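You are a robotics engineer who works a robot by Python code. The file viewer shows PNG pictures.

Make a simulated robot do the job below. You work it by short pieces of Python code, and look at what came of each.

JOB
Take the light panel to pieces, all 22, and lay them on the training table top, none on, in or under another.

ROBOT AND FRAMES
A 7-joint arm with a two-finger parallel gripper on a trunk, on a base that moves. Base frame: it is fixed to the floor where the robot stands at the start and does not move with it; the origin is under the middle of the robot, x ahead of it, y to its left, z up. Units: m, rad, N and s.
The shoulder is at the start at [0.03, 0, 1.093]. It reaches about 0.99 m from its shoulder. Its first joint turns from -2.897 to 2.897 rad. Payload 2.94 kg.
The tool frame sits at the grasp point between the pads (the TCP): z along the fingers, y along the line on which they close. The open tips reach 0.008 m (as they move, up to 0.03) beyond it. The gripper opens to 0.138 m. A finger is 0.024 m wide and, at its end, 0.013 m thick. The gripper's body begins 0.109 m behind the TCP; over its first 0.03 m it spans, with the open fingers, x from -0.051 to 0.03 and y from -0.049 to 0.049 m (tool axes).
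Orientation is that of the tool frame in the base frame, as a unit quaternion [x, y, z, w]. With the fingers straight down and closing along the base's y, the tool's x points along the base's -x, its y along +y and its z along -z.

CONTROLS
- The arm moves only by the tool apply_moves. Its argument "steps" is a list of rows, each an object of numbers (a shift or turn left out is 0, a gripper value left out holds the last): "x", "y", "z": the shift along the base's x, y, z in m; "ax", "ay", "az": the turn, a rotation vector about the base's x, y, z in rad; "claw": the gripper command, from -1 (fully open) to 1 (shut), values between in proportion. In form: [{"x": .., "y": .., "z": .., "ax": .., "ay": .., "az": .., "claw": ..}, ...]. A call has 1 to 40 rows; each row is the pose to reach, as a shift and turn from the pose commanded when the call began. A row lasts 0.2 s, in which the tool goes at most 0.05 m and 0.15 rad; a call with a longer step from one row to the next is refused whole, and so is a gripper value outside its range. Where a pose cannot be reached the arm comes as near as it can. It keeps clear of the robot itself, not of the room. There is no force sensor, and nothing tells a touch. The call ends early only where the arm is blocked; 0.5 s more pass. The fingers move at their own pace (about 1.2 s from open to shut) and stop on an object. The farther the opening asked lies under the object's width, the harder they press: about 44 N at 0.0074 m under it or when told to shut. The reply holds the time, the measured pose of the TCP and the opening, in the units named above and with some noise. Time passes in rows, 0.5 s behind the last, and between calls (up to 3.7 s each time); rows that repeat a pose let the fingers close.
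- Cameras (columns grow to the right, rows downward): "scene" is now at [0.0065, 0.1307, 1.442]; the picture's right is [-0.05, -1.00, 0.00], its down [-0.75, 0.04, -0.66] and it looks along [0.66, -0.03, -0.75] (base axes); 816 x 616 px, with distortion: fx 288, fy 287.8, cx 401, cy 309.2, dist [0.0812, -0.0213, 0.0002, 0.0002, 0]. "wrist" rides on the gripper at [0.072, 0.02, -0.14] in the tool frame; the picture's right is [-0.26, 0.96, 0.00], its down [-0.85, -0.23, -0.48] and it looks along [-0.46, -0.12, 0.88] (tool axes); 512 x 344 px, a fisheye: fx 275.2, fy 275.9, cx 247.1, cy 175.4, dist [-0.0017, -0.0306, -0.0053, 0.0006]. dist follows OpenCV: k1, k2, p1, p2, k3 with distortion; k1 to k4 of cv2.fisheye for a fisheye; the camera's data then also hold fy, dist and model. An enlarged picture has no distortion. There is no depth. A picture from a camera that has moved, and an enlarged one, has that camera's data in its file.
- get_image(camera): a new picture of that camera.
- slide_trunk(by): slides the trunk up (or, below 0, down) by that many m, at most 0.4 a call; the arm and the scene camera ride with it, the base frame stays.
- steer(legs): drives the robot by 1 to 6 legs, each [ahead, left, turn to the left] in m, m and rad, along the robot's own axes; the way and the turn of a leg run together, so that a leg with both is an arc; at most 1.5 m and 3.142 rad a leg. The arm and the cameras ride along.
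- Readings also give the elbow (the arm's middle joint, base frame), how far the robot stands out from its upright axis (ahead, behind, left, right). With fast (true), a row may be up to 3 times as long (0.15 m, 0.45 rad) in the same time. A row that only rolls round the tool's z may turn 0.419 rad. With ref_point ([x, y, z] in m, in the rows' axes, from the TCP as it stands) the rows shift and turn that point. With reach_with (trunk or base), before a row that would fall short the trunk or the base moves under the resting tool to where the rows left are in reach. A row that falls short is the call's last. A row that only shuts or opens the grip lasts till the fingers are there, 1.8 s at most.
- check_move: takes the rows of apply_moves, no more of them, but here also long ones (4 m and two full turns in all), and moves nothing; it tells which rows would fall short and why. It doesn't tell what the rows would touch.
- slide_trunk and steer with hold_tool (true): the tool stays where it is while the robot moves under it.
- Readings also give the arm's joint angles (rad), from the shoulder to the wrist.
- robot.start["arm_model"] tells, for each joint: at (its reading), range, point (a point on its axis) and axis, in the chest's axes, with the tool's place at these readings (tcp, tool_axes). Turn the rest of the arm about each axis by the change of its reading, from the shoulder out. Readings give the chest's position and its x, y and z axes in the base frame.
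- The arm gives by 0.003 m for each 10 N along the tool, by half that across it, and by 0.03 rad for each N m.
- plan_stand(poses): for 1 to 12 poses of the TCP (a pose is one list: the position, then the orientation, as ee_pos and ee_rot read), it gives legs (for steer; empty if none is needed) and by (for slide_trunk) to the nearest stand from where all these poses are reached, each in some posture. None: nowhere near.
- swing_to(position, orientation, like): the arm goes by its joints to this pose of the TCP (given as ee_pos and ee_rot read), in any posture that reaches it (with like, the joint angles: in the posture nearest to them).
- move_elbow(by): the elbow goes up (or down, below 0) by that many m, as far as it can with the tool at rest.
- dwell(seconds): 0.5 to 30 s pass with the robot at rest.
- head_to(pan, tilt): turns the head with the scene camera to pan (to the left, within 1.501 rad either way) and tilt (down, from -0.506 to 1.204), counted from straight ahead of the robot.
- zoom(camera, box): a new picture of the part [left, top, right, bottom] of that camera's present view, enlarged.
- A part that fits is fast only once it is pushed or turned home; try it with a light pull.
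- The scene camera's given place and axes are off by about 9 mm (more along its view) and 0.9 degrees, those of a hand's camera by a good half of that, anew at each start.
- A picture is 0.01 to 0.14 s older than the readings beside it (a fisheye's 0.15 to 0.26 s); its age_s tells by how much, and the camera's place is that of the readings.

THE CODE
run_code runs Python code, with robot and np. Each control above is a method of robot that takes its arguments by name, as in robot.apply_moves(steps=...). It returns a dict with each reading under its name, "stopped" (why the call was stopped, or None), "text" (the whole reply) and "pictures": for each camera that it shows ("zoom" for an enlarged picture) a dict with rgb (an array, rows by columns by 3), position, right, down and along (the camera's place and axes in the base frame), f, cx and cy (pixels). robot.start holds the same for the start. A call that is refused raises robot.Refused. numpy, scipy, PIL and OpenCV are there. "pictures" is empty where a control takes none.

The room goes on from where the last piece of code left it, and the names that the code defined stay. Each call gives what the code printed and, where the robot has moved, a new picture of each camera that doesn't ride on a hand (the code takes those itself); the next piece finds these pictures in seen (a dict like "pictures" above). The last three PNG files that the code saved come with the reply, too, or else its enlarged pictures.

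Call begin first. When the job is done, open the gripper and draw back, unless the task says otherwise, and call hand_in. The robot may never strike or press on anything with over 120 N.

Request:
begin()

```text
The code runs in /workdir/runs/start0.
time_s: 0.0
ee_pos: [0.3198, -0.1435, 1.131]
ee_rot: [0.0, 1.0, 0.0, 0.0]
gripper_width: 0.1377
joint angles: [-0.888, -0.419, -1.03, 1.974, -0.361, 1.405, -0.038]
elbow: [-0.0288, -0.1171, 1.4319]
trunk travel left (down, up): [-0.313, 0.141]
robot x, y, heading: [-0.0015, 0.0015, -0.002]
stands out: [0.371, 0.283, 0.283, 0.283]
chest position: [0.001, -0.0009, 1.0938]
chest axes: [[1.0, 0.0, 0.0], [0.0, 1.0, 0.0], [0.0, 0.0, 1.0]]
head pan, tilt: [-0.051, 0.85]
at 0 s; pictures: scene
```

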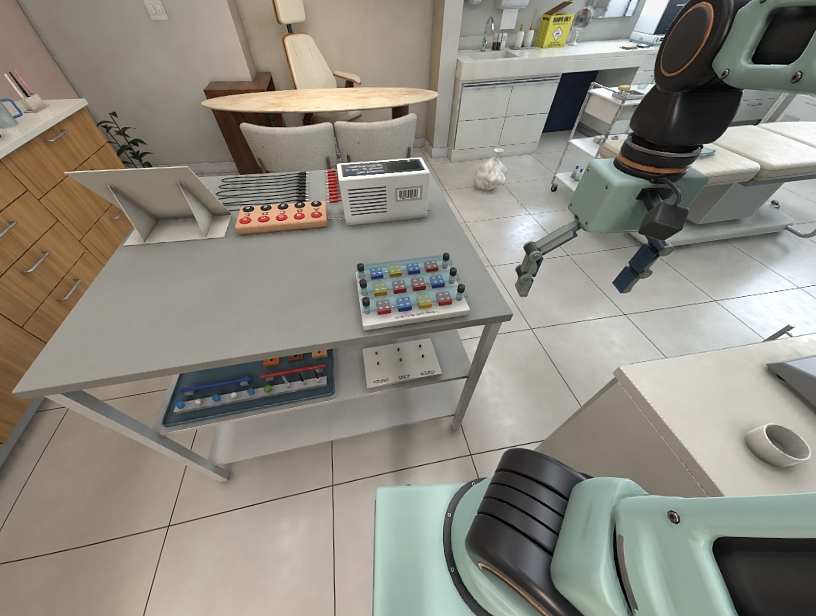

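```python
print(robot.start.keys())
print(robot.start['arm_model'])
r=robot.zoom(camera='scene',box=[340,230,490,345])
print(r['text'])
r=robot.zoom(camera='scene',box=[40,130,530,450])
r=robot.zoom(camera='scene',box=[150,320,470,450])
```

```text
dict_keys(['stopped', 'text', 'time_s', 'ee_pos', 'ee_rot', 'gripper_width', 'joint angles', 'elbow', 'trunk travel left (down, up)', 'robot x, y, heading', 'stands out', 'chest position', 'chest axes', 'head pan, tilt', 'pictures', 'arm_model'])
{'at': [-0.88872, -0.41923, -1.02974, 1.97397, -0.36146, 1.40464, -0.03752], 'range': [[-2.86234, 2.86234], [-1.46608, 2.05949], [-2.56563, 2.56563], [0.03491, 2.56563], [-2.86234, 2.86234], [-2.00713, 2.00713], [-3.00197, 3.00197]], 'point': [[0.03, 0.0, -0.14], [0.03, 0.0, 0.0], [0.0023, -0.0341, 0.0986], [-0.0295, -0.1198, 0.336], [0.0857, -0.1362, 0.349], [0.3203, -0.145, 0.3096], [0.3203, -0.145, 0.2396]], 'axis': [[0.0, 0.0, -1.0], [-0.7763, 0.6304, 0.0], [-0.2566, -0.3161, 0.9134], [0.0937, 0.9324, 0.349], [0.9855, -0.0371, -0.1654], [0.0376, 0.9993, 0.0002], [-0.0001, 0.0002, -1.0]], 'slides': [False, False, False, False, False, False, False], 'tcp': [0.3203, -0.145, 0.0376], 'tool_axes': [[-1.0, 0.0001, 0.0001], [0.0001, 1.0, 0.0002], [-0.0001, 0.0002, -1.0]]}
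5.34 times; it has an f, cx and cy of its own
at 0 s; pictures: 002_zoom.png, 003_zoom.png, 004_zoom.png
```

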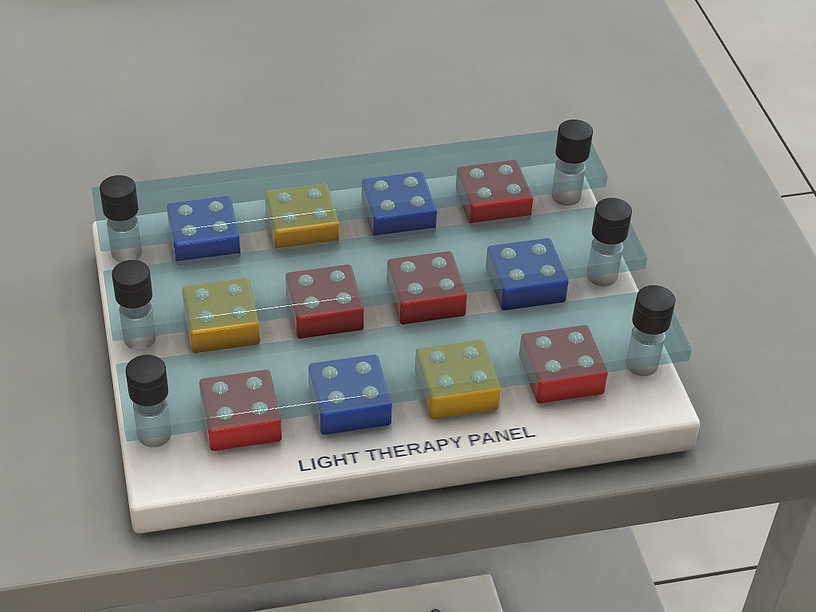

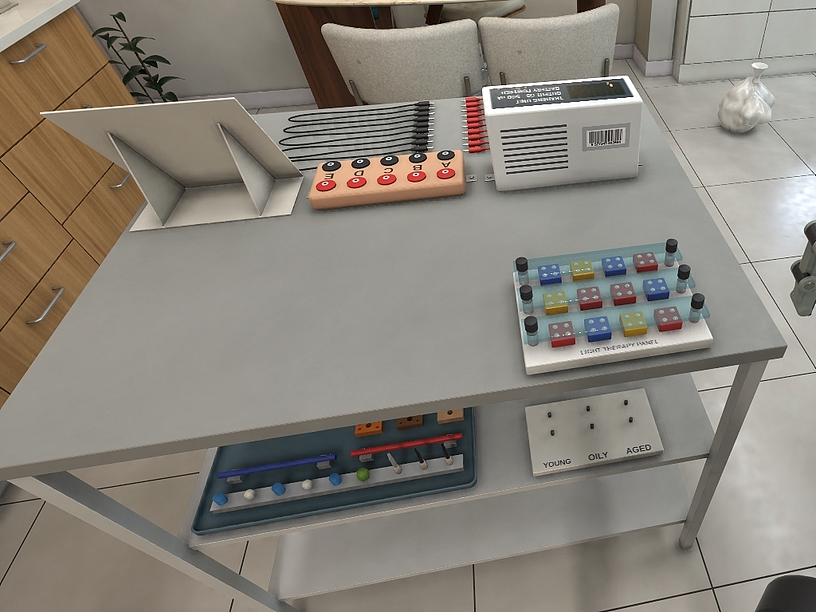

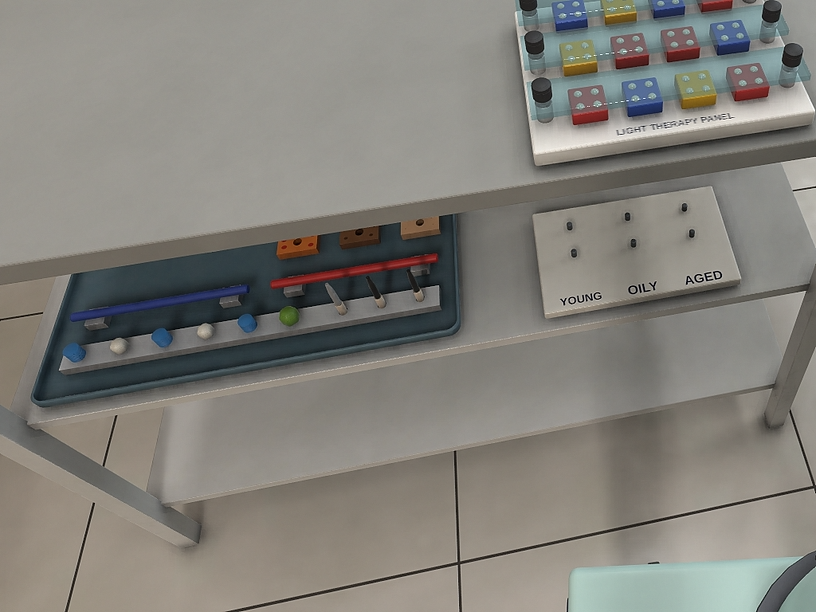

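```python
import cv2, json
from PIL import Image
from scipy.spatial.transform import Rotation as R
r=robot.zoom(camera='scene',box=[345,250,415,325])
print({k:v for k,v in r['pictures']['zoom'].items() if k!='rgb'})
r=robot.zoom(camera='scene',box=[415,240,485,315])
w=robot.get_image(camera='wrist')
print({k:v for k,v in w['pictures']['wrist'].items() if k!='rgb'})
print({k:v for k,v in robot.start['pictures']['scene'].items() if k!='rgb'})
print(w['text'])
```

```text
{'position': array([0.0065, 0.1307, 1.442 ]), 'right': array([-0.05  , -0.9988,  0.    ]), 'down': array([-0.7503,  0.0375, -0.66  ]), 'along': array([ 0.6592, -0.033 , -0.7512]), 'f': 2355.2, 'cx': 579.0, 'cy': 482.6, 'age_s': 0.079}
{'position': array([ 0.2473, -0.1271,  1.2708]), 'right': array([2.618e-01, 9.651e-01, 5.000e-04]), 'down': array([ 0.8489, -0.2305,  0.4757]), 'along': array([ 0.4592, -0.1241, -0.8797]), 'f': 275.2, 'cx': 247.1, 'cy': 175.4, 'fy': 275.9, 'dist': array([-0.0017, -0.0306, -0.0053,  0.0006]), 'model': 'fisheye', 'age_s': 0.215}
{'position': array([0.0065, 0.1307, 1.442 ]), 'right': array([-0.05  , -0.9988,  0.    ]), 'down': array([-0.7503,  0.0375, -0.66  ]), 'along': array([ 0.6592, -0.033 , -0.7512]), 'f': 288.0, 'cx': 401.0, 'cy': 309.2, 'fy': 287.8, 'dist': array([ 0.0812, -0.0213,  0.0002,  0.0002,  0.    ]), 'model': 'radial', 'age_s': 0.079}
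taken
at 0 s; pictures: 005_zoom.png, 006_zoom.png
```

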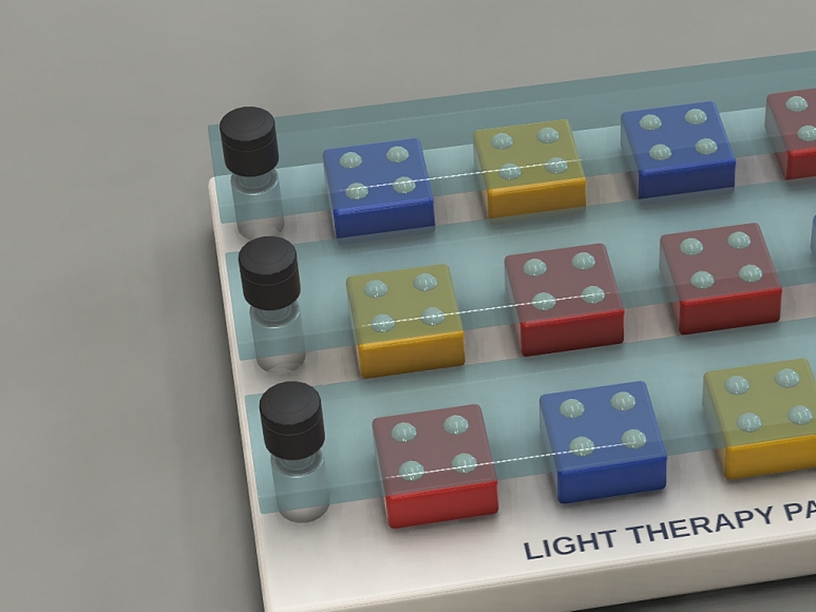

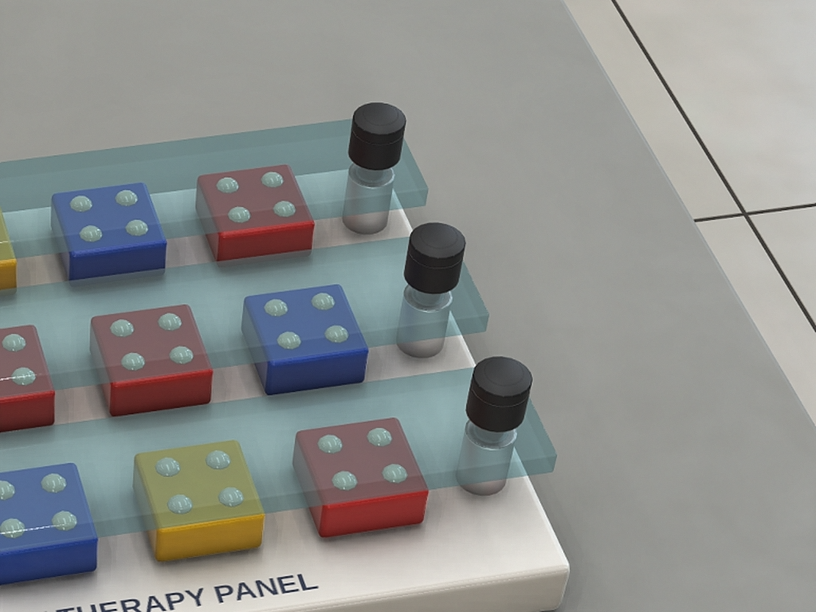

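```python
import time
S={'last':robot.start}
def upd(r):
    if r.get('ee_pos') is not None: S['last']=r
    if r.get('stopped'): print('STOPPED:',r['stopped'])
    return r
def ray(p,u,v):
    m=p.get('model'); fx=p['f']; fy=p.get('fy',fx)
    K=np.array([[fx,0,p['cx']],[0,fy,p['cy']],[0,0,1.]])
    pt=np.array([[[u,v]]],float)
    if m=='fisheye': xy=cv2.fisheye.undistortPoints(pt,K,np.array(p['dist'],float))[0,0]
    elif m=='radial': xy=cv2.undistortPoints(pt,K,np.array(p['dist'],float))[0,0]
    else: xy=np.array([(u-p['cx'])/fx,(v-p['cy'])/fy])
    d=p['along']+xy[0]*p['right']+xy[1]*p['down']
    return np.array(p['position'],float),d/np.linalg.norm(d)
def proj(p,X):
    X=np.atleast_2d(np.array(X,float))-p['position']
    c=np.stack([X@p['right'],X@p['down'],X@p['along']],1)
    m=p.get('model'); fx=p['f']; fy=p.get('fy',fx)
    K=np.array([[fx,0,p['cx']],[0,fy,p['cy']],[0,0,1.]])
    if m=='fisheye': return cv2.fisheye.projectPoints(c[None],np.zeros(3),np.zeros(3),K,np.array(p['dist'],float))[0][0]
    if m=='radial': return cv2.projectPoints(c,np.zeros(3),np.zeros(3),K,np.array(p['dist'],float))[0][:,0]
    return np.stack([c[:,0]/c[:,2]*fx+p['cx'],c[:,1]/c[:,2]*fy+p['cy']],1)
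def onz(p,u,v,z):
    o,d=ray(p,u,v); return o+d*(z-o[2])/d[2]
def tri(obs):
    A=np.zeros((3,3));b=np.zeros(3)
    rs=[ray(*o) for o in obs]
    for o,d in rs:
        M=np.eye(3)-np.outer(d,d);A+=M;b+=M@o
    X=np.linalg.solve(A,b)
    return X,[float(np.linalg.norm(np.cross(X-o,d))) for o,d in rs]
def save(p,name,sc=1):
    im=Image.fromarray(p['rgb'] if isinstance(p,dict) else p)
    if sc!=1: im=im.resize((int(im.width*sc),int(im.height*sc)),Image.LANCZOS)
    im.save(name)
CMD={'p':np.array([0.3203,-0.145,1.1314]),'R':R.from_quat([0,1,0,0]),'claw':-1}
def down(yaw=0,tilt=0):
    return R.from_euler('z',yaw)*R.from_euler('y',-tilt)*R.from_quat([0,1,0,0])
def rows_to(p=None,Rt=None,claw=None,step=0.04,astep=0.12,p0=None,R0=None):
    p0=CMD['p'] if p0 is None else p0; R0=CMD['R'] if R0 is None else R0
    p=p0 if p is None else np.array(p,float); Rt=R0 if Rt is None else Rt
    dp=p-p0; rv=(Rt*R0.inv()).as_rotvec()
    n=max(1,int(np.ceil(max(np.linalg.norm(dp)/step,np.linalg.norm(rv)/astep)-1e-6)))
    rows=[]
    for i in range(1,n+1):
        a=dp*i/n;b=rv*i/n
        row=dict(x=float(a[0]),y=float(a[1]),z=float(a[2]),ax=float(b[0]),ay=float(b[1]),az=float(b[2]))
        if claw is not None: row['claw']=float(claw)
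        rows.append(row)
    return rows,p,Rt
def st(r=None):
    r=r or S['last']
    Rm=R.from_quat(r['ee_rot'])
    print('t',r['time_s'],'pos',np.round(r['ee_pos'],4),'err mm',np.round((np.array(r['ee_pos'])-CMD['p'])*1000,1),'rot err',np.round((Rm*CMD['R'].inv()).as_rotvec(),3),'w',r['gripper_width'],'q',r['joint angles'])
def go(p=None,Rt=None,claw=None,step=0.04,astep=0.12,hold=0,show=True,**kw):
    rows,p,Rt=rows_to(p,Rt,claw,step,astep)
    rows=rows+[rows[-1]]*hold
    assert len(rows)<=40,len(rows)
    r=upd(robot.apply_moves(steps=rows,**kw))
    CMD['p']=p;CMD['R']=Rt
    if claw is not None: CMD['claw']=claw
    if show: st(r)
    if r.get('stopped'): print(r['text'])
    return r
def wimg(name=None,sc=2):
    p=robot.get_image(camera='wrist')['pictures']['wrist']
    if name: save(p,name,sc)
    return p
rows,_,_=rows_to([0.42,0.06,1.13])
print(robot.check_move(steps=rows)['text'])
r=go([0.42,0.06,1.13],hold=1)
print(r['text'])
W1=wimg('w1.png')
```

```text
every row is in reach
t 1.8 pos [0.4194 0.0602 1.1285] err mm [-0.6  0.2 -1.5] rot err [-0.002  0.002  0.   ] w 0.1377 q [-1.072, 0.058, -0.955, 1.784, 0.047, 1.328, 0.108]
time_s: 1.8
ee_pos: [0.4194, 0.0602, 1.1285]
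ee_rot: [0.0, 1.0, -0.001, -0.001]
gripper_width: 0.1377
joint angles: [-1.072, 0.058, -0.955, 1.784, 0.047, 1.328, 0.108]
elbow: [0.0752, 0.02, 1.4503]
joints allow a turn about the tool's z of: [3.84, -3.142]
trunk travel left (down, up): [-0.313, 0.141]
robot x, y, heading: [-0.0015, 0.0015, -0.002]
stands out: [0.47, 0.283, 0.283, 0.283]
chest position: [0.0009, -0.001, 1.0943]
chest axes: [[1.0, 0.0, 0.0], [0.0, 1.0, 0.0001], [0.0, -0.0001, 1.0]]
head pan, tilt: [-0.051, 0.85]
at 2 s; pictures: scene, w1.png
```

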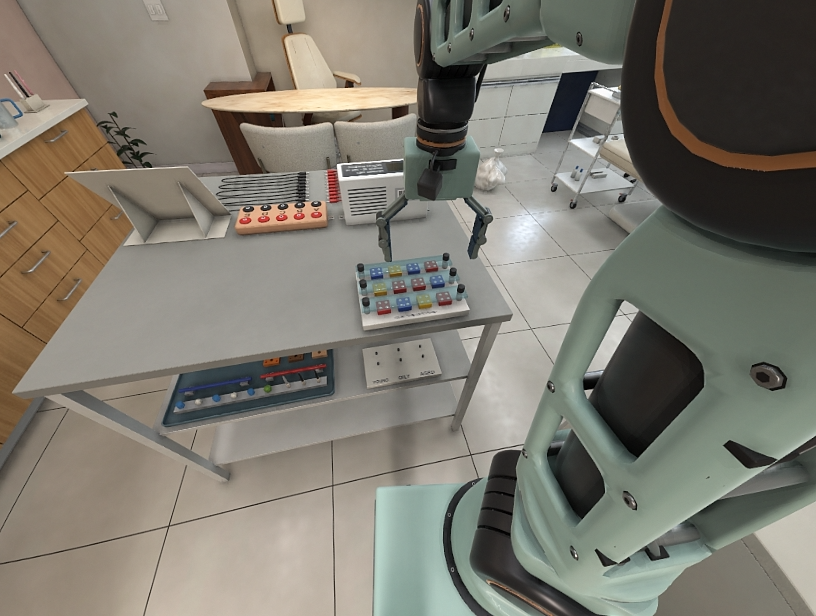

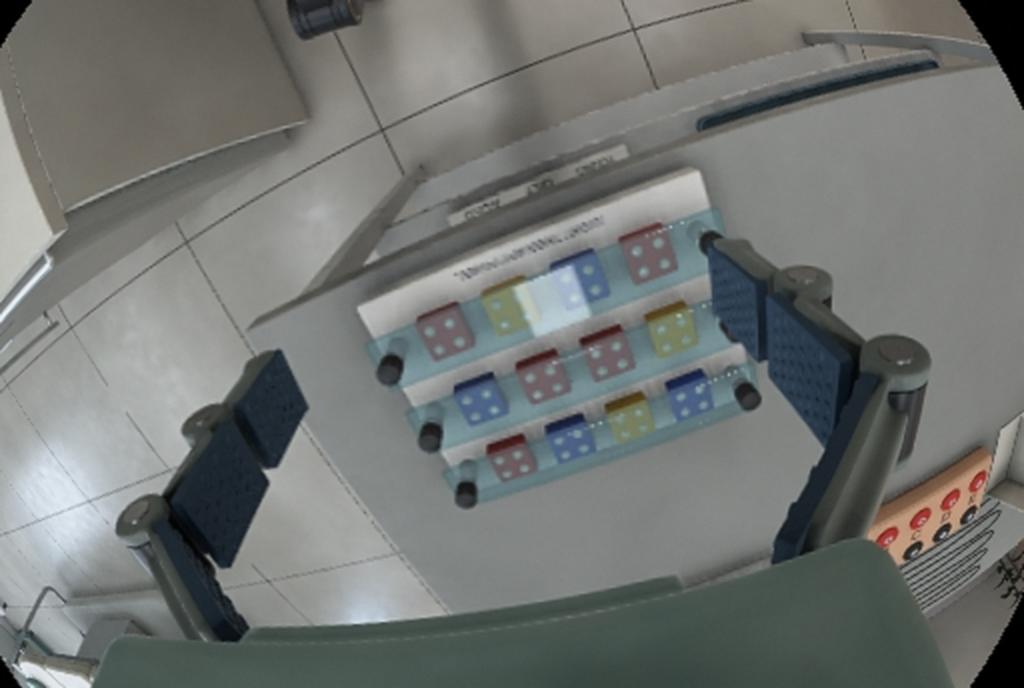

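```python
r=robot.zoom(camera='scene',box=[340,230,490,345]); Z=r['pictures']['zoom']
pts={'kFR':((574,131),(466,495)),'kMR':((612,209),(430,439)),'kNR':((655,297),(389,372)),'kFL':((118,187),(749,397)),
'baseNL':((131,515),(697,169)),'baseNR':((699,425),(358,308))}
for k,(a,b) in pts.items():
    X,e=tri([(Z,*a),(W1,b[0]/2-.25,b[1]/2-.25)]);print(k,X.round(4),np.round(e,4))
X,e=tri([(robot.start['pictures']['scene'],512,316),(W1,248/2,327/2)]);print('table corner',X,e)
```

```text
kFR [ 0.6281 -0.0227  0.9509] [0.0002 0.0002]
kMR [ 0.5695 -0.0324  0.9489] [0.0002 0.0002]
kNR [ 0.509  -0.0421  0.9476] [0.0004 0.0004]
kFL [0.6024 0.2081 0.9451] [0.0003 0.0003]
baseNL [0.4372 0.2012 0.8926] [0.0003 0.0003]
baseNR [ 0.4778 -0.0662  0.8924] [0.0002 0.0002]
table corner [ 0.47635359 -0.18102151  0.86389312] [0.0004748984402733871, 0.00047489844027337973]
at 2 s; pictures: 012_zoom.png
```

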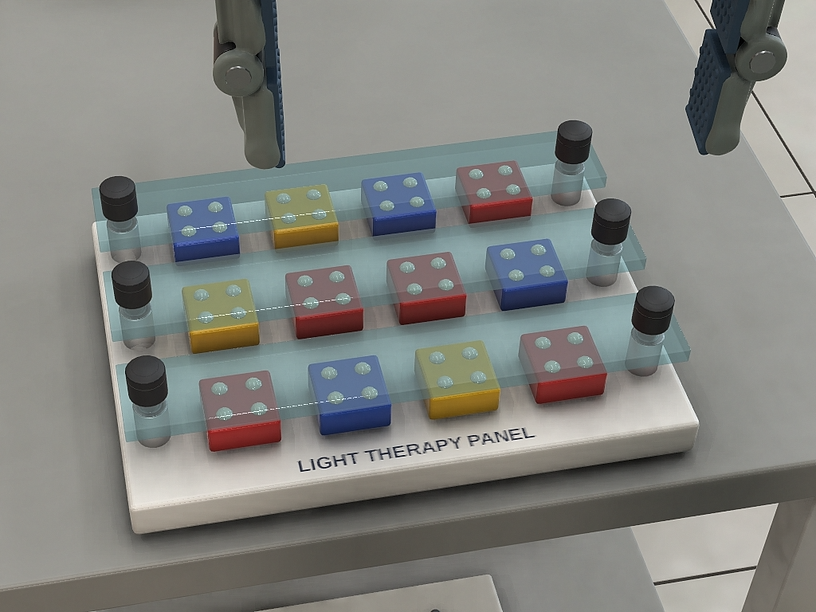

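```python
def wzoom(X,half=60,name=None,cam='wrist',p=None):
    p=p or robot.get_image(camera=cam)['pictures'][cam]
    u,v=proj(p,X)[0]
    H,Wd=p['rgb'].shape[:2]
    hv=half*H/Wd
    box=[u-half,v-hv,u+half,v+hv]
    dx=max(0,-box[0])-max(0,box[2]-Wd); dy=max(0,-box[1])-max(0,box[3]-H)
    box=[int(round(box[0]+dx)),int(round(box[1]+dy)),int(round(box[2]+dx)),int(round(box[3]+dy))]
    z=robot.zoom(camera=cam,box=box)['pictures']['zoom']
    if name: save(z,name)
    return z
YAW=0.152
r=go([0.53,0.085,1.05],down(YAW),hold=2)
W2=wimg('w2.png')
z=wzoom([0.55,0.085,0.91],130,'z1.png',p=W2); print(z['rgb'].shape,{k:v for k,v in z.items() if k!='rgb'})
z=wzoom([0.5695,-0.0324,0.93],45,'z2.png',p=W2)
```

```text
t 3.2 pos [0.5306 0.0857 1.0476] err mm [ 0.6  0.7 -2.4] rot err [-0.002  0.002  0.   ] w 0.1377 q [-0.768, 0.515, -0.845, 1.541, 0.394, 1.267, -0.284]
(512, 512, 3) {'position': array([0.4564, 0.0938, 1.187 ]), 'right': array([ 0.1126,  0.9937, -0.002 ]), 'down': array([ 0.8749, -0.0982,  0.4742]), 'along': array([ 0.4711, -0.0552, -0.8804]), 'f': 451.6, 'cx': 251.2, 'cy': 349.9, 'age_s': 0.208}
at 3 s; pictures: scene, w2.png, z1.png, z2.png
```

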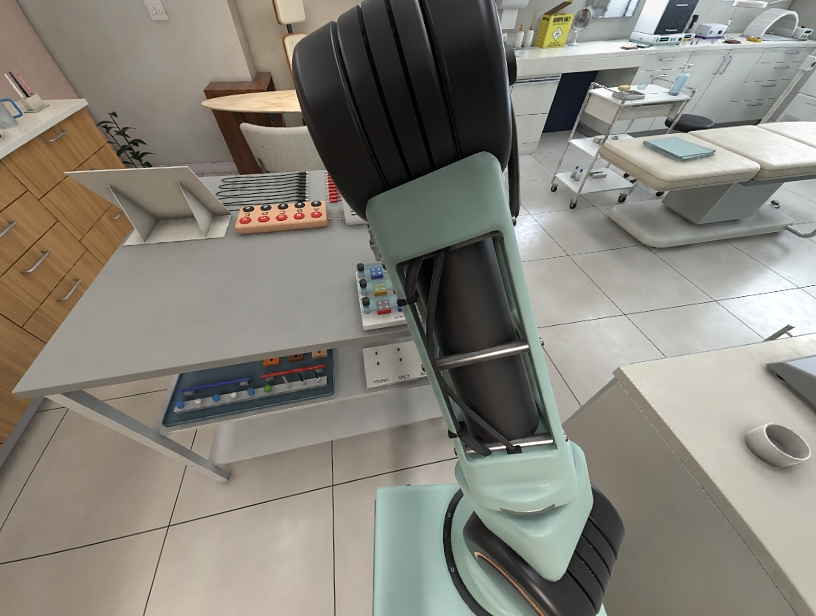

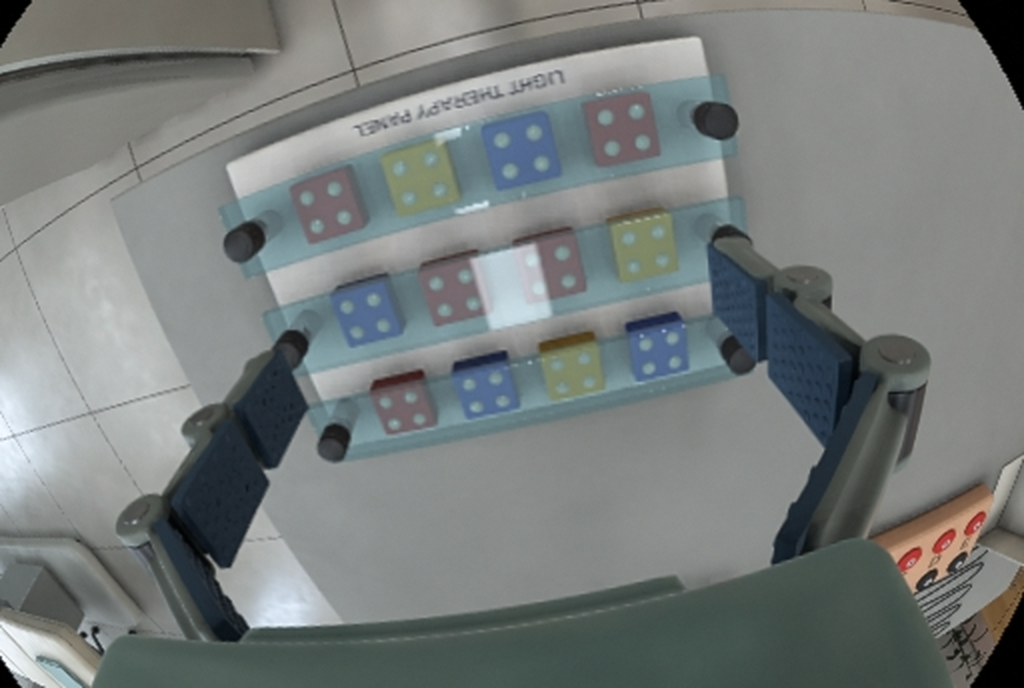

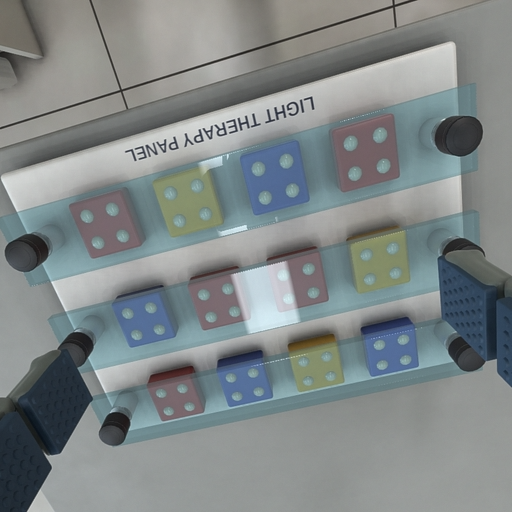

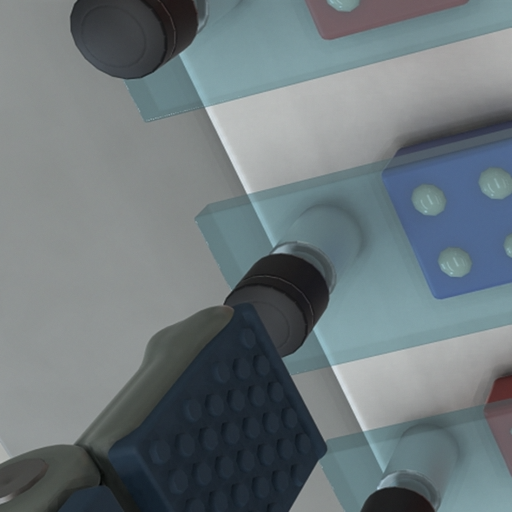

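```python
VIEWS=[]
PC=np.array([0.555,0.085,0.91])
def grab():
    rr=robot.get_image(camera='wrist'); p=rr['pictures']['wrist']
    z=wzoom(PC,115,p=p)
    VIEWS.append(dict(z=z,p=p,pos=np.array(S['last']['ee_pos']),rot=np.array(S['last']['ee_rot']),cp=CMD['p'].copy(),cR=CMD['R']))
grab()
poses=[([0.52,0.03,1.05],down(YAW+0.9)),([0.55,0.03,1.05],down(YAW+1.6)),([0.50,0.085,1.06],down(YAW,0.3)),([0.53,0.14,1.05],down(YAW-0.9)),([0.56,0.14,1.05],down(YAW-1.6)),([0.57,0.085,1.05],down(YAW,-0.4)),([0.50,0.085,1.02],down(YAW))]
for p_,R_ in poses:
    rows,_,_=rows_to(p_,R_)
    t=robot.check_move(steps=rows)['text']
    if 'every row' not in t: print(t); continue
    go(p_,R_,hold=3); grab()
ims=[v['z']['rgb'] for v in VIEWS]
while len(ims)%4: ims.append(np.zeros_like(ims[0]))
save(np.vstack([np.hstack(ims[i:i+4]) for i in range(0,len(ims),4)]),'views.png')
```

```text
t 5.4 pos [0.5202 0.0296 1.0489] err mm [ 0.2 -0.4 -1.1] rot err [ 0.001 -0.002 -0.   ] w 0.1377 q [-0.572, 0.412, -0.674, 1.609, 0.272, 1.215, -1.208]
t 7.3 pos [0.5491 0.0304 1.0488] err mm [-0.9  0.4 -1.2] rot err [-0.001 -0.002  0.006] w 0.1377 q [-0.438, 0.469, -0.531, 1.491, 0.243, 1.246, -1.878]
t 10.8 pos [0.4989 0.0851 1.0587] err mm [-1.1  0.1 -1.3] rot err [ 0.001 -0.002  0.   ] w 0.1377 q [-0.932, 0.136, -0.81, 1.948, 0.143, 0.799, -0.094]
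t 13.1 pos [0.5293 0.1395 1.049 ] err mm [-0.7 -0.5 -1. ] rot err [-0.001  0.003 -0.001] w 0.1377 q [-0.876, 0.56, -0.883, 1.492, 0.438, 1.299, 0.7]
t 15.0 pos [0.5603 0.1403 1.0484] err mm [ 0.3  0.3 -1.6] rot err [-0.001  0.001  0.   ] w 0.1377 q [-0.871, 0.703, -1.018, 1.367, 0.59, 1.391, 1.309]
t 18.5 pos [0.5703 0.0858 1.0489] err mm [ 0.3  0.8 -1.1] rot err [0.004 0.    0.   ] w 0.1377 q [-0.367, 0.937, -0.576, 0.763, 0.387, 1.927, -0.183]
t 20.0 pos [0.5009 0.084  1.0184] err mm [ 0.9 -1.  -1.6] rot err [ 0.002  0.    -0.002] w 0.1377 q [-0.723, 0.414, -0.7, 1.707, 0.293, 1.131, -0.213]
at 20 s; pictures: scene
```

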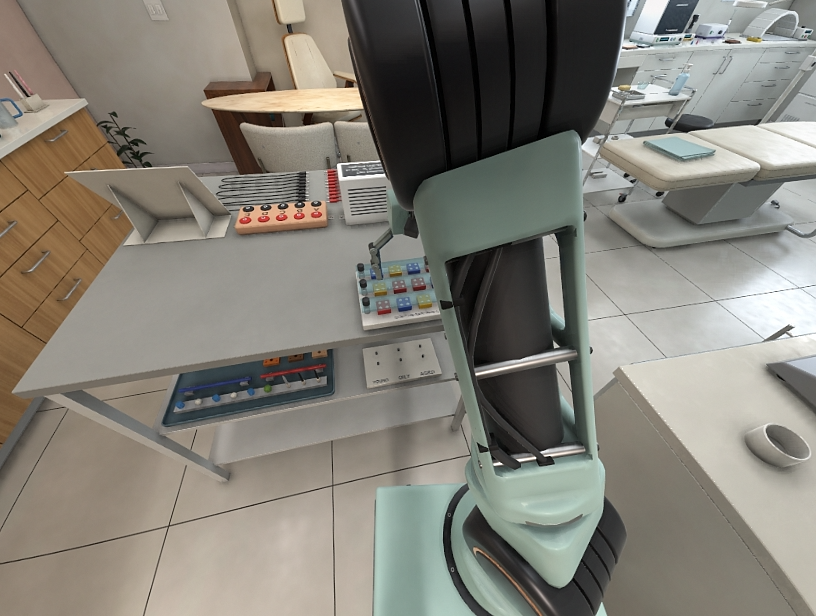

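View /workdir/runs/start0/views.png

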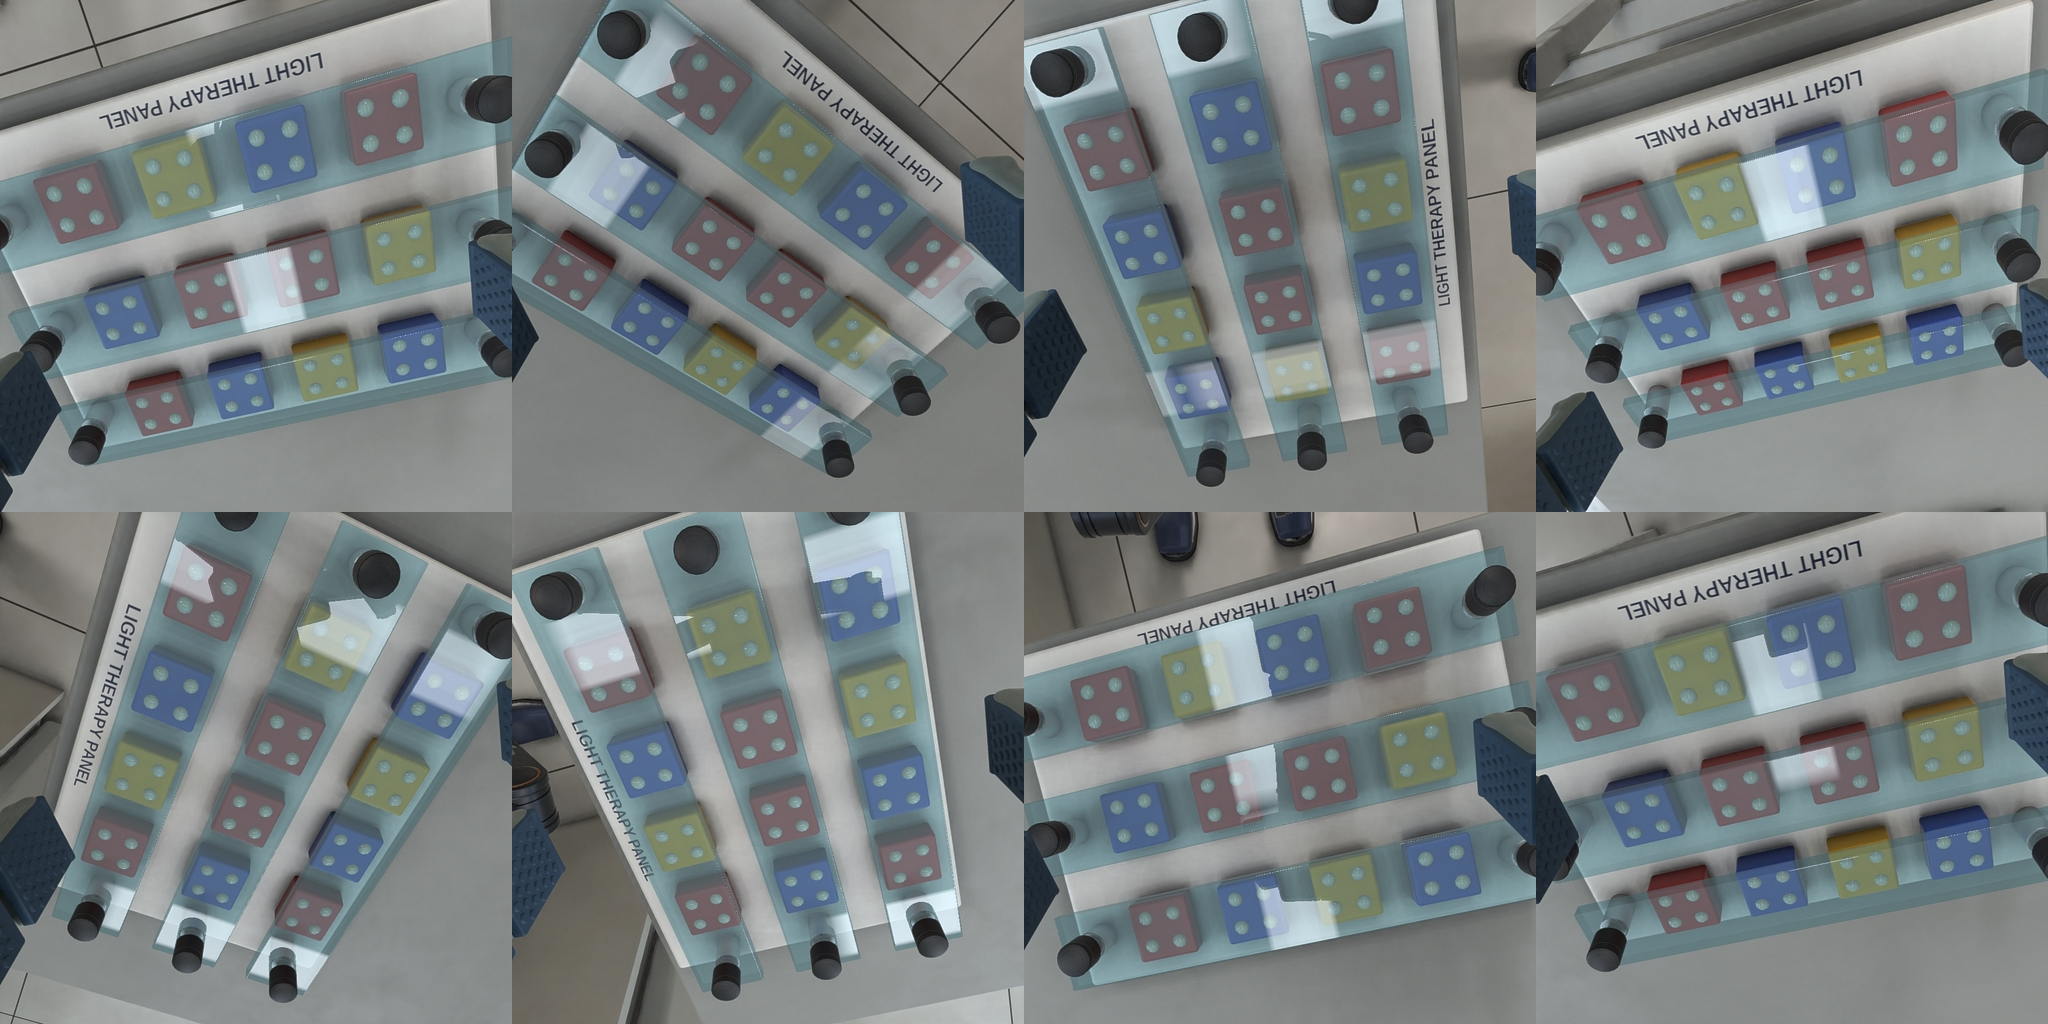

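```python
from scipy.optimize import least_squares
clk=[[(383,119),(77,203),(414,354),(162,407)],[(930,262),(711,92),(783,402),(571,276)],[(1402,355),(1361,92),(1198,393),(1104,152)],[(1921,144),(1624,229),(1937,341),(1713,393)],
[(207,597),(117,847),(441,697),(309,912)],[(603,670),(707,909),(863,601),(909,862)],[(1393,627),(1105,703),(1443,870),(1164,927)],[(1930,615),(1595,697),(1958,848),(1687,905)]]
clk=[np.array(c,float)-[512*(i%4),512*(i//4)] for i,c in enumerate(clk)]
for j in range(4):
    X,e=tri([(VIEWS[i]['z'],*clk[i][j]) for i in range(8)]);print(X.round(4),np.round(np.array(e)*1000,1))
# rectified
G=np.array([[-60,69],[-60,-69],[60,69],[60,-69]],float)
out=[]
for i in range(8):
    dst=np.array([[300-g[1]*3,250-g[0]*3] for g in G],np.float32)
    H=cv2.getPerspectiveTransform(clk[i].astype(np.float32),dst)
    VIEWS[i]['H']=H
    out.append(cv2.warpPerspective(VIEWS[i]['z']['rgb'],H,(600,500),flags=cv2.INTER_CUBIC))
    VIEWS[i]['rect']=out[-1]
save(np.vstack([np.hstack(out[i:i+4]) for i in (0,4)]),'views.png')
```

```text
[0.4857 0.1532 0.9145] [0.5 2.8 1.5 1.7 0.2 3.4 1.1 0.3]
[5.076e-01 3.000e-04 9.154e-01] [0.4 2.  2.4 2.  1.1 1.2 2.1 2.8]
[0.6132 0.171  0.9138] [1.9 2.6 0.1 1.9 2.6 2.1 1.3 1.3]
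[0.6348 0.0175 0.9137] [2.  2.4 2.1 1.6 1.5 2.2 1.8 1.1]
at 20 s; pictures: none, as the robot has not moved
```

View /workdir/runs/start0/views.png

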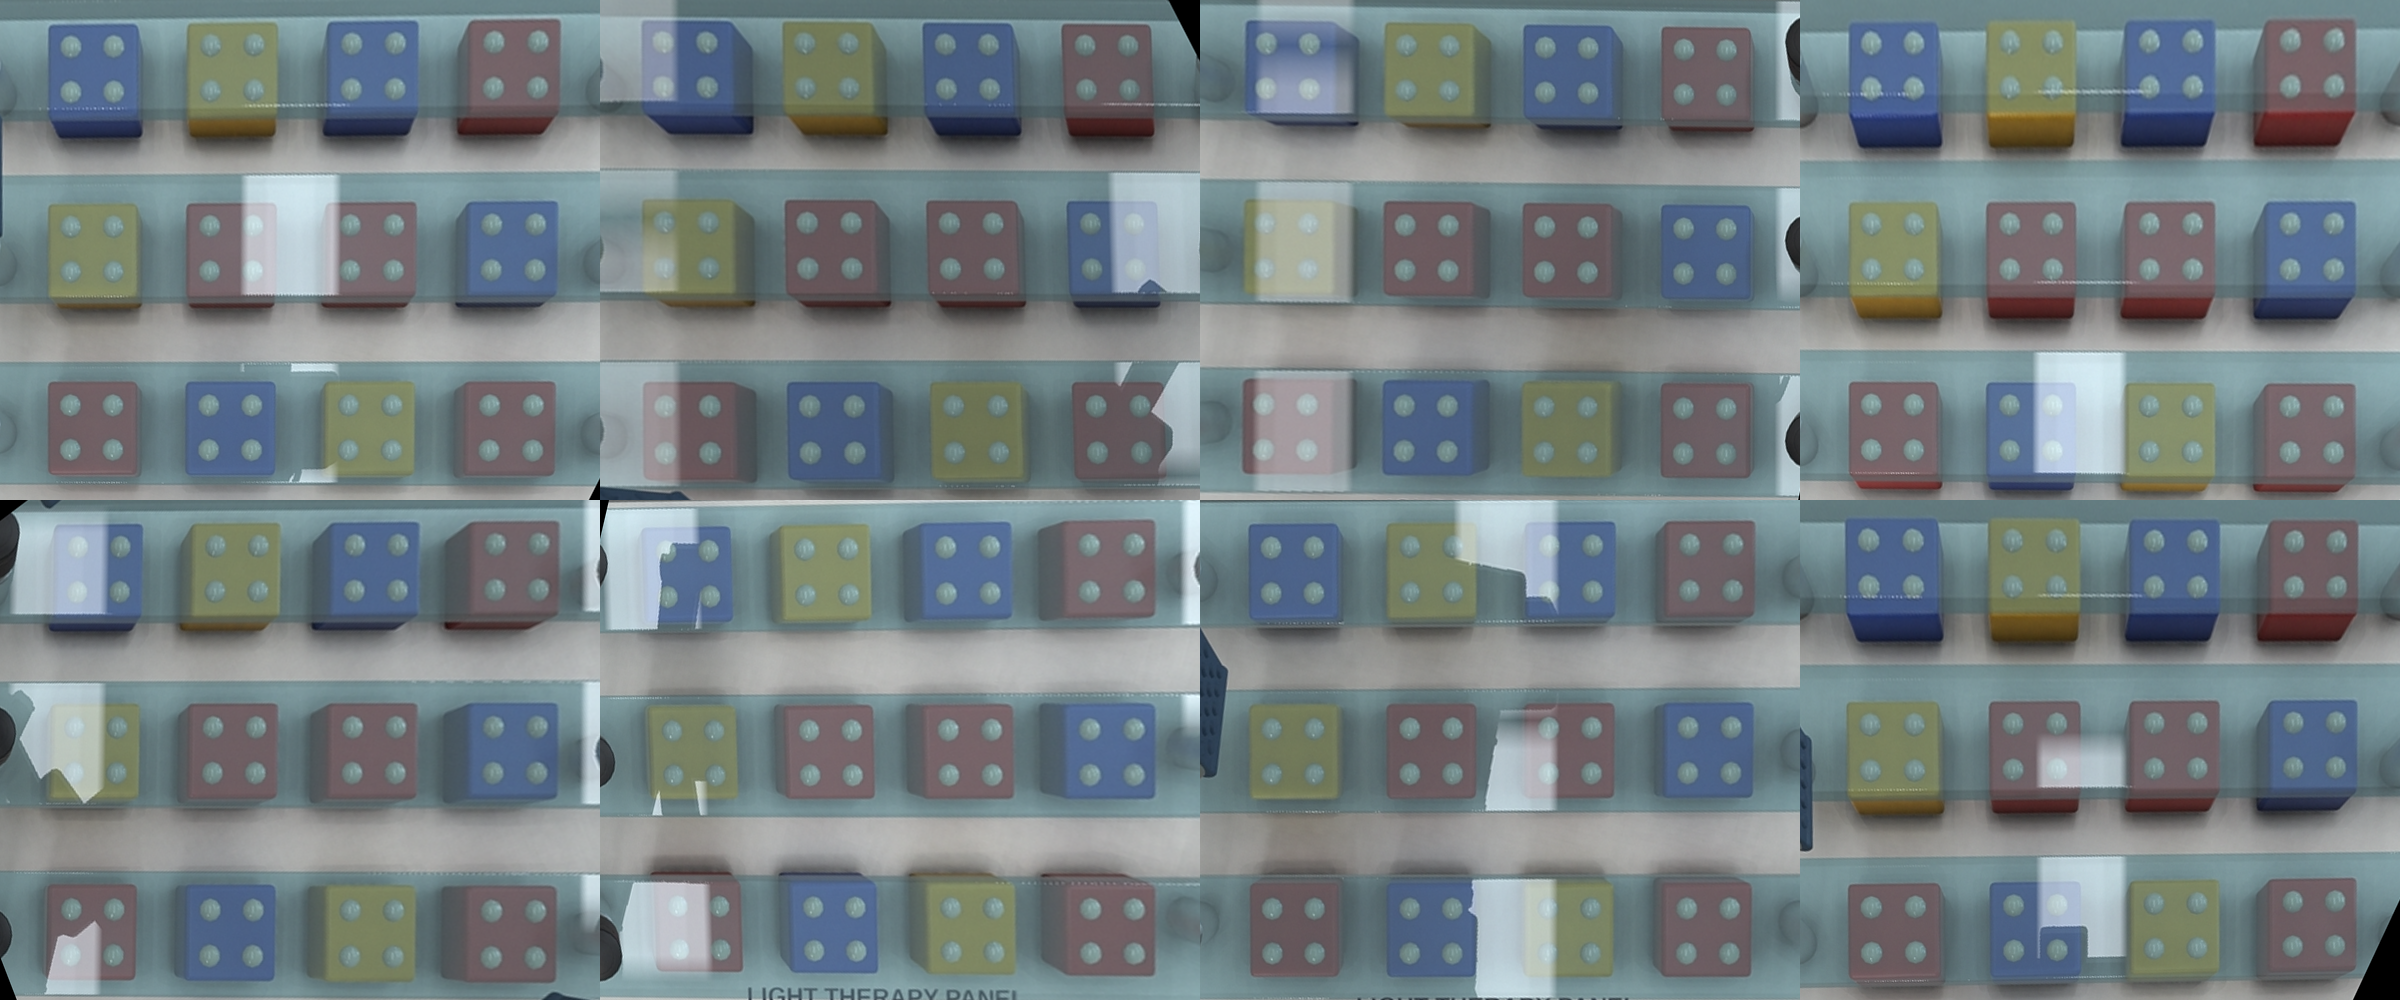

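```python
cols={(0,0):'b',(0,1):'y',(0,2):'b',(0,3):'r',(1,0):'y',(1,1):'r',(1,2):'r',(1,3):'b',(2,0):'r',(2,1):'b',(2,2):'y',(2,3):'r'}
OBS=[]
for i,v in enumerate(VIEWS):
    im=v['rect'].astype(np.float32); Hi=np.linalg.inv(v['H'])
    for (ri,ci),c in cols.items():
        if c=='y': continue
        g=im[...,1]
        dog=cv2.GaussianBlur(g,(0,0),4.5)-cv2.GaussianBlur(g,(0,0),9)
        for di,(du,dv) in enumerate([(-21,-22),(21,-22),(-21,22),(21,22)]):
            u0=93+138*ci+du; v0=70+180*ri+dv
            sub=dog[v0-9:v0+10,u0-9:u0+10]; a,b=np.unravel_index(sub.argmax(),sub.shape)
            uu,vv=u0-9+b,v0-9+a
            patch=g[vv-16:vv+17,uu-16:uu+17]
            yy,xx=np.mgrid[-16:17,-16:17]; rr=np.hypot(xx,yy)
            ring=patch[(rr>13.5)&(rr<16)]
            if ring.std()>6 or np.median(ring)>130: continue
            bg=np.median(ring); fg=np.median(patch[rr<8])
            m=np.clip((patch-bg)/(0.55*(fg-bg)),0,1)*(rr<14); m[m<0.3]=0
            cu=uu+(m*xx).sum()/m.sum(); cv_=vv+(m*yy).sum()/m.sum()
            q=Hi@[cu,cv_,1]; OBS.append((i,(ri,ci,di),q[0]/q[2],q[1]/q[2]))
print(len(OBS))
ids=sorted(set(o[1] for o in OBS))
def corr(p,x):
    # x: rotvec (camera axes), translation (camera axes)
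    q=dict(p); M=np.stack([p['right'],p['down'],p['along']],1)
    U,_,Vt=np.linalg.svd(M); M=U@Vt
    M2=M@R.from_rotvec(x[:3]).as_matrix()
    q['right'],q['down'],q['along']=M2.T; q['position']=p['position']+M@x[3:6]
    return q
X0=np.array([tri([(VIEWS[o[0]]['z'],o[2],o[3]) for o in OBS if o[1]==k])[0] for k in ids])
oi=np.array([o[0] for o in OBS]); ok=np.array([ids.index(o[1]) for o in OBS]); ouv=np.array([o[2:] for o in OBS])
nv=len(VIEWS)
def res(x):
    X=x[6+6*nv:].reshape(-1,3); out=np.zeros((len(OBS),2))
    for i,v in enumerate(VIEWS):
        c=corr(corr(v['z'],x[:6]),x[6+6*i:12+6*i]); m=oi==i
        out[m]=proj(c,X[ok[m]])-ouv[m]
    pv=x[6:6+6*nv].reshape(-1,6)/[.002,.002,.002,.0005,.0005,.0005]
    return np.r_[out.ravel()/0.5,pv.ravel(),x[:3]/0.01,x[3:6]/0.005]
x0=np.r_[np.zeros(6+6*nv),X0.ravel()]
s=least_squares(res,x0,loss='soft_l1',x_scale=0.001)
CAL=s.x[:6].copy(); print('cal',CAL.round(4)); print((s.x[6:6+6*nv].reshape(-1,6)*1000).round(1))
print('rms',np.sqrt((res(s.x)[:2*len(OBS)]**2).mean())*.5)
cov=np.linalg.inv(s.jac.T@s.jac); print(np.sqrt(np.diag(cov))[:6].round(4),np.sqrt(np.diag(cov))[-3:].round(4))
XD=s.x[6+6*nv:].reshape(-1,3)
BL={}
for k in cols:
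    m=[j for j,i_ in enumerate(ids) if i_[:2]==k]
    if len(m)==4: BL[k]=XD[m].mean(0); print(k,cols[k],BL[k].round(4))
```

```text
244
cal [ 0.0022  0.0048 -0.0066 -0.0005  0.0025 -0.0032]
[[ 2.4 -2.2 -0.6 -0.4 -0.1  0.5]
 [-0.7  2.8 -1.5  0.6  0.   0.1]
 [-0.9  0.5 -0.5  0.   0.2 -0.2]
 [ 0.9 -0.9 -0.  -0.3 -0.1 -0.3]
 [-0.8 -0.8  1.9 -0.   0.2 -0. ]
 [ 0.6  0.6  1.5  0.2 -0.3 -0.4]
 [ 0.7  0.2 -0.3 -0.  -0.2  0.1]
 [-1.4  0.3 -0.2  0.   0.2  0.4]]
rms 0.053650837938369604
[0.0017 0.0033 0.0056 0.0009 0.0008 0.0031] [0.0009 0.0011 0.0015]
(0, 0) b [0.6118 0.1719 0.9207]
(0, 2) b [0.6272 0.0693 0.9207]
(0, 3) r [0.6349 0.0181 0.9207]
(1, 1) r [0.5564 0.1112 0.9207]
(1, 2) r [0.5641 0.0599 0.9207]
(1, 3) b [0.5718 0.0087 0.9207]
(2, 0) r [0.4856 0.153  0.9207]
(2, 1) b [0.4933 0.1018 0.9207]
(2, 3) r [ 5.086e-01 -7.000e-04  9.206e-01]
at 20 s; pictures: none, as the robot has not moved
```

```python
PV=s.x[6:6+6*nv].reshape(-1,6).copy()
for i,v in enumerate(VIEWS): v['c']=corr(corr(v['z'],CAL),PV[i])
O=(BL[(1,1)]+BL[(1,2)])/2; O[2]=0
dv=BL[(0,0)]-BL[(0,3)]+BL[(2,0)]-BL[(2,3)]; YAW=float(np.arctan2(-dv[0],dv[1])); print(O,YAW)
U=np.array([np.cos(YAW),np.sin(YAW),0]);V=np.array([-np.sin(YAW),np.cos(YAW),0]);EZ=np.array([0,0,1.])
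def P(u,v,z): return O+u*U+v*V+z*EZ
def toP(X): X=np.array(X)-O; return np.array([X@U,X@V,X[2]])
def wz(X,half=50,name=None):
    p=corr(robot.get_image(camera='wrist')['pictures']['wrist'],CAL)
    z=corr(wzoom(X,half,name,p=p),CAL); return z
p_=P(-0.10,0.128,0.985);R_=down(YAW,0.6)
rows,_,_=rows_to(p_,R_);print(robot.check_move(steps=rows)['text'])
go(P(-0.10,0.128,1.02),R_); go(p_,R_,hold=3)
A1=wz(P(-0.0638,0.128,0.93),40,'a1.png')
A2=wz(P(-0.0638,0.1,0.91),90,'a2.png')
w=wimg('w.png')
```

```text
[0.56021252 0.08557648 0.        ] 0.14902975786665254
every row is in reach
t 23.1 pos [0.443  0.1975 1.0193] err mm [ 0.7  0.2 -0.7] rot err [ 0.003 -0.005 -0.002] w 0.1377 q [-1.883, 1.072, -1.866, 2.316, 1.428, 0.965, -0.775]
t 23.9 pos [0.4411 0.1973 0.9831] err mm [-1.2 -0.  -1.9] rot err [ 0.004 -0.     0.001] w 0.1377 q [-1.857, 1.094, -1.77, 2.36, 1.543, 0.922, -0.843]
at 24 s; pictures: scene, a1.png, a2.png, w.png
```

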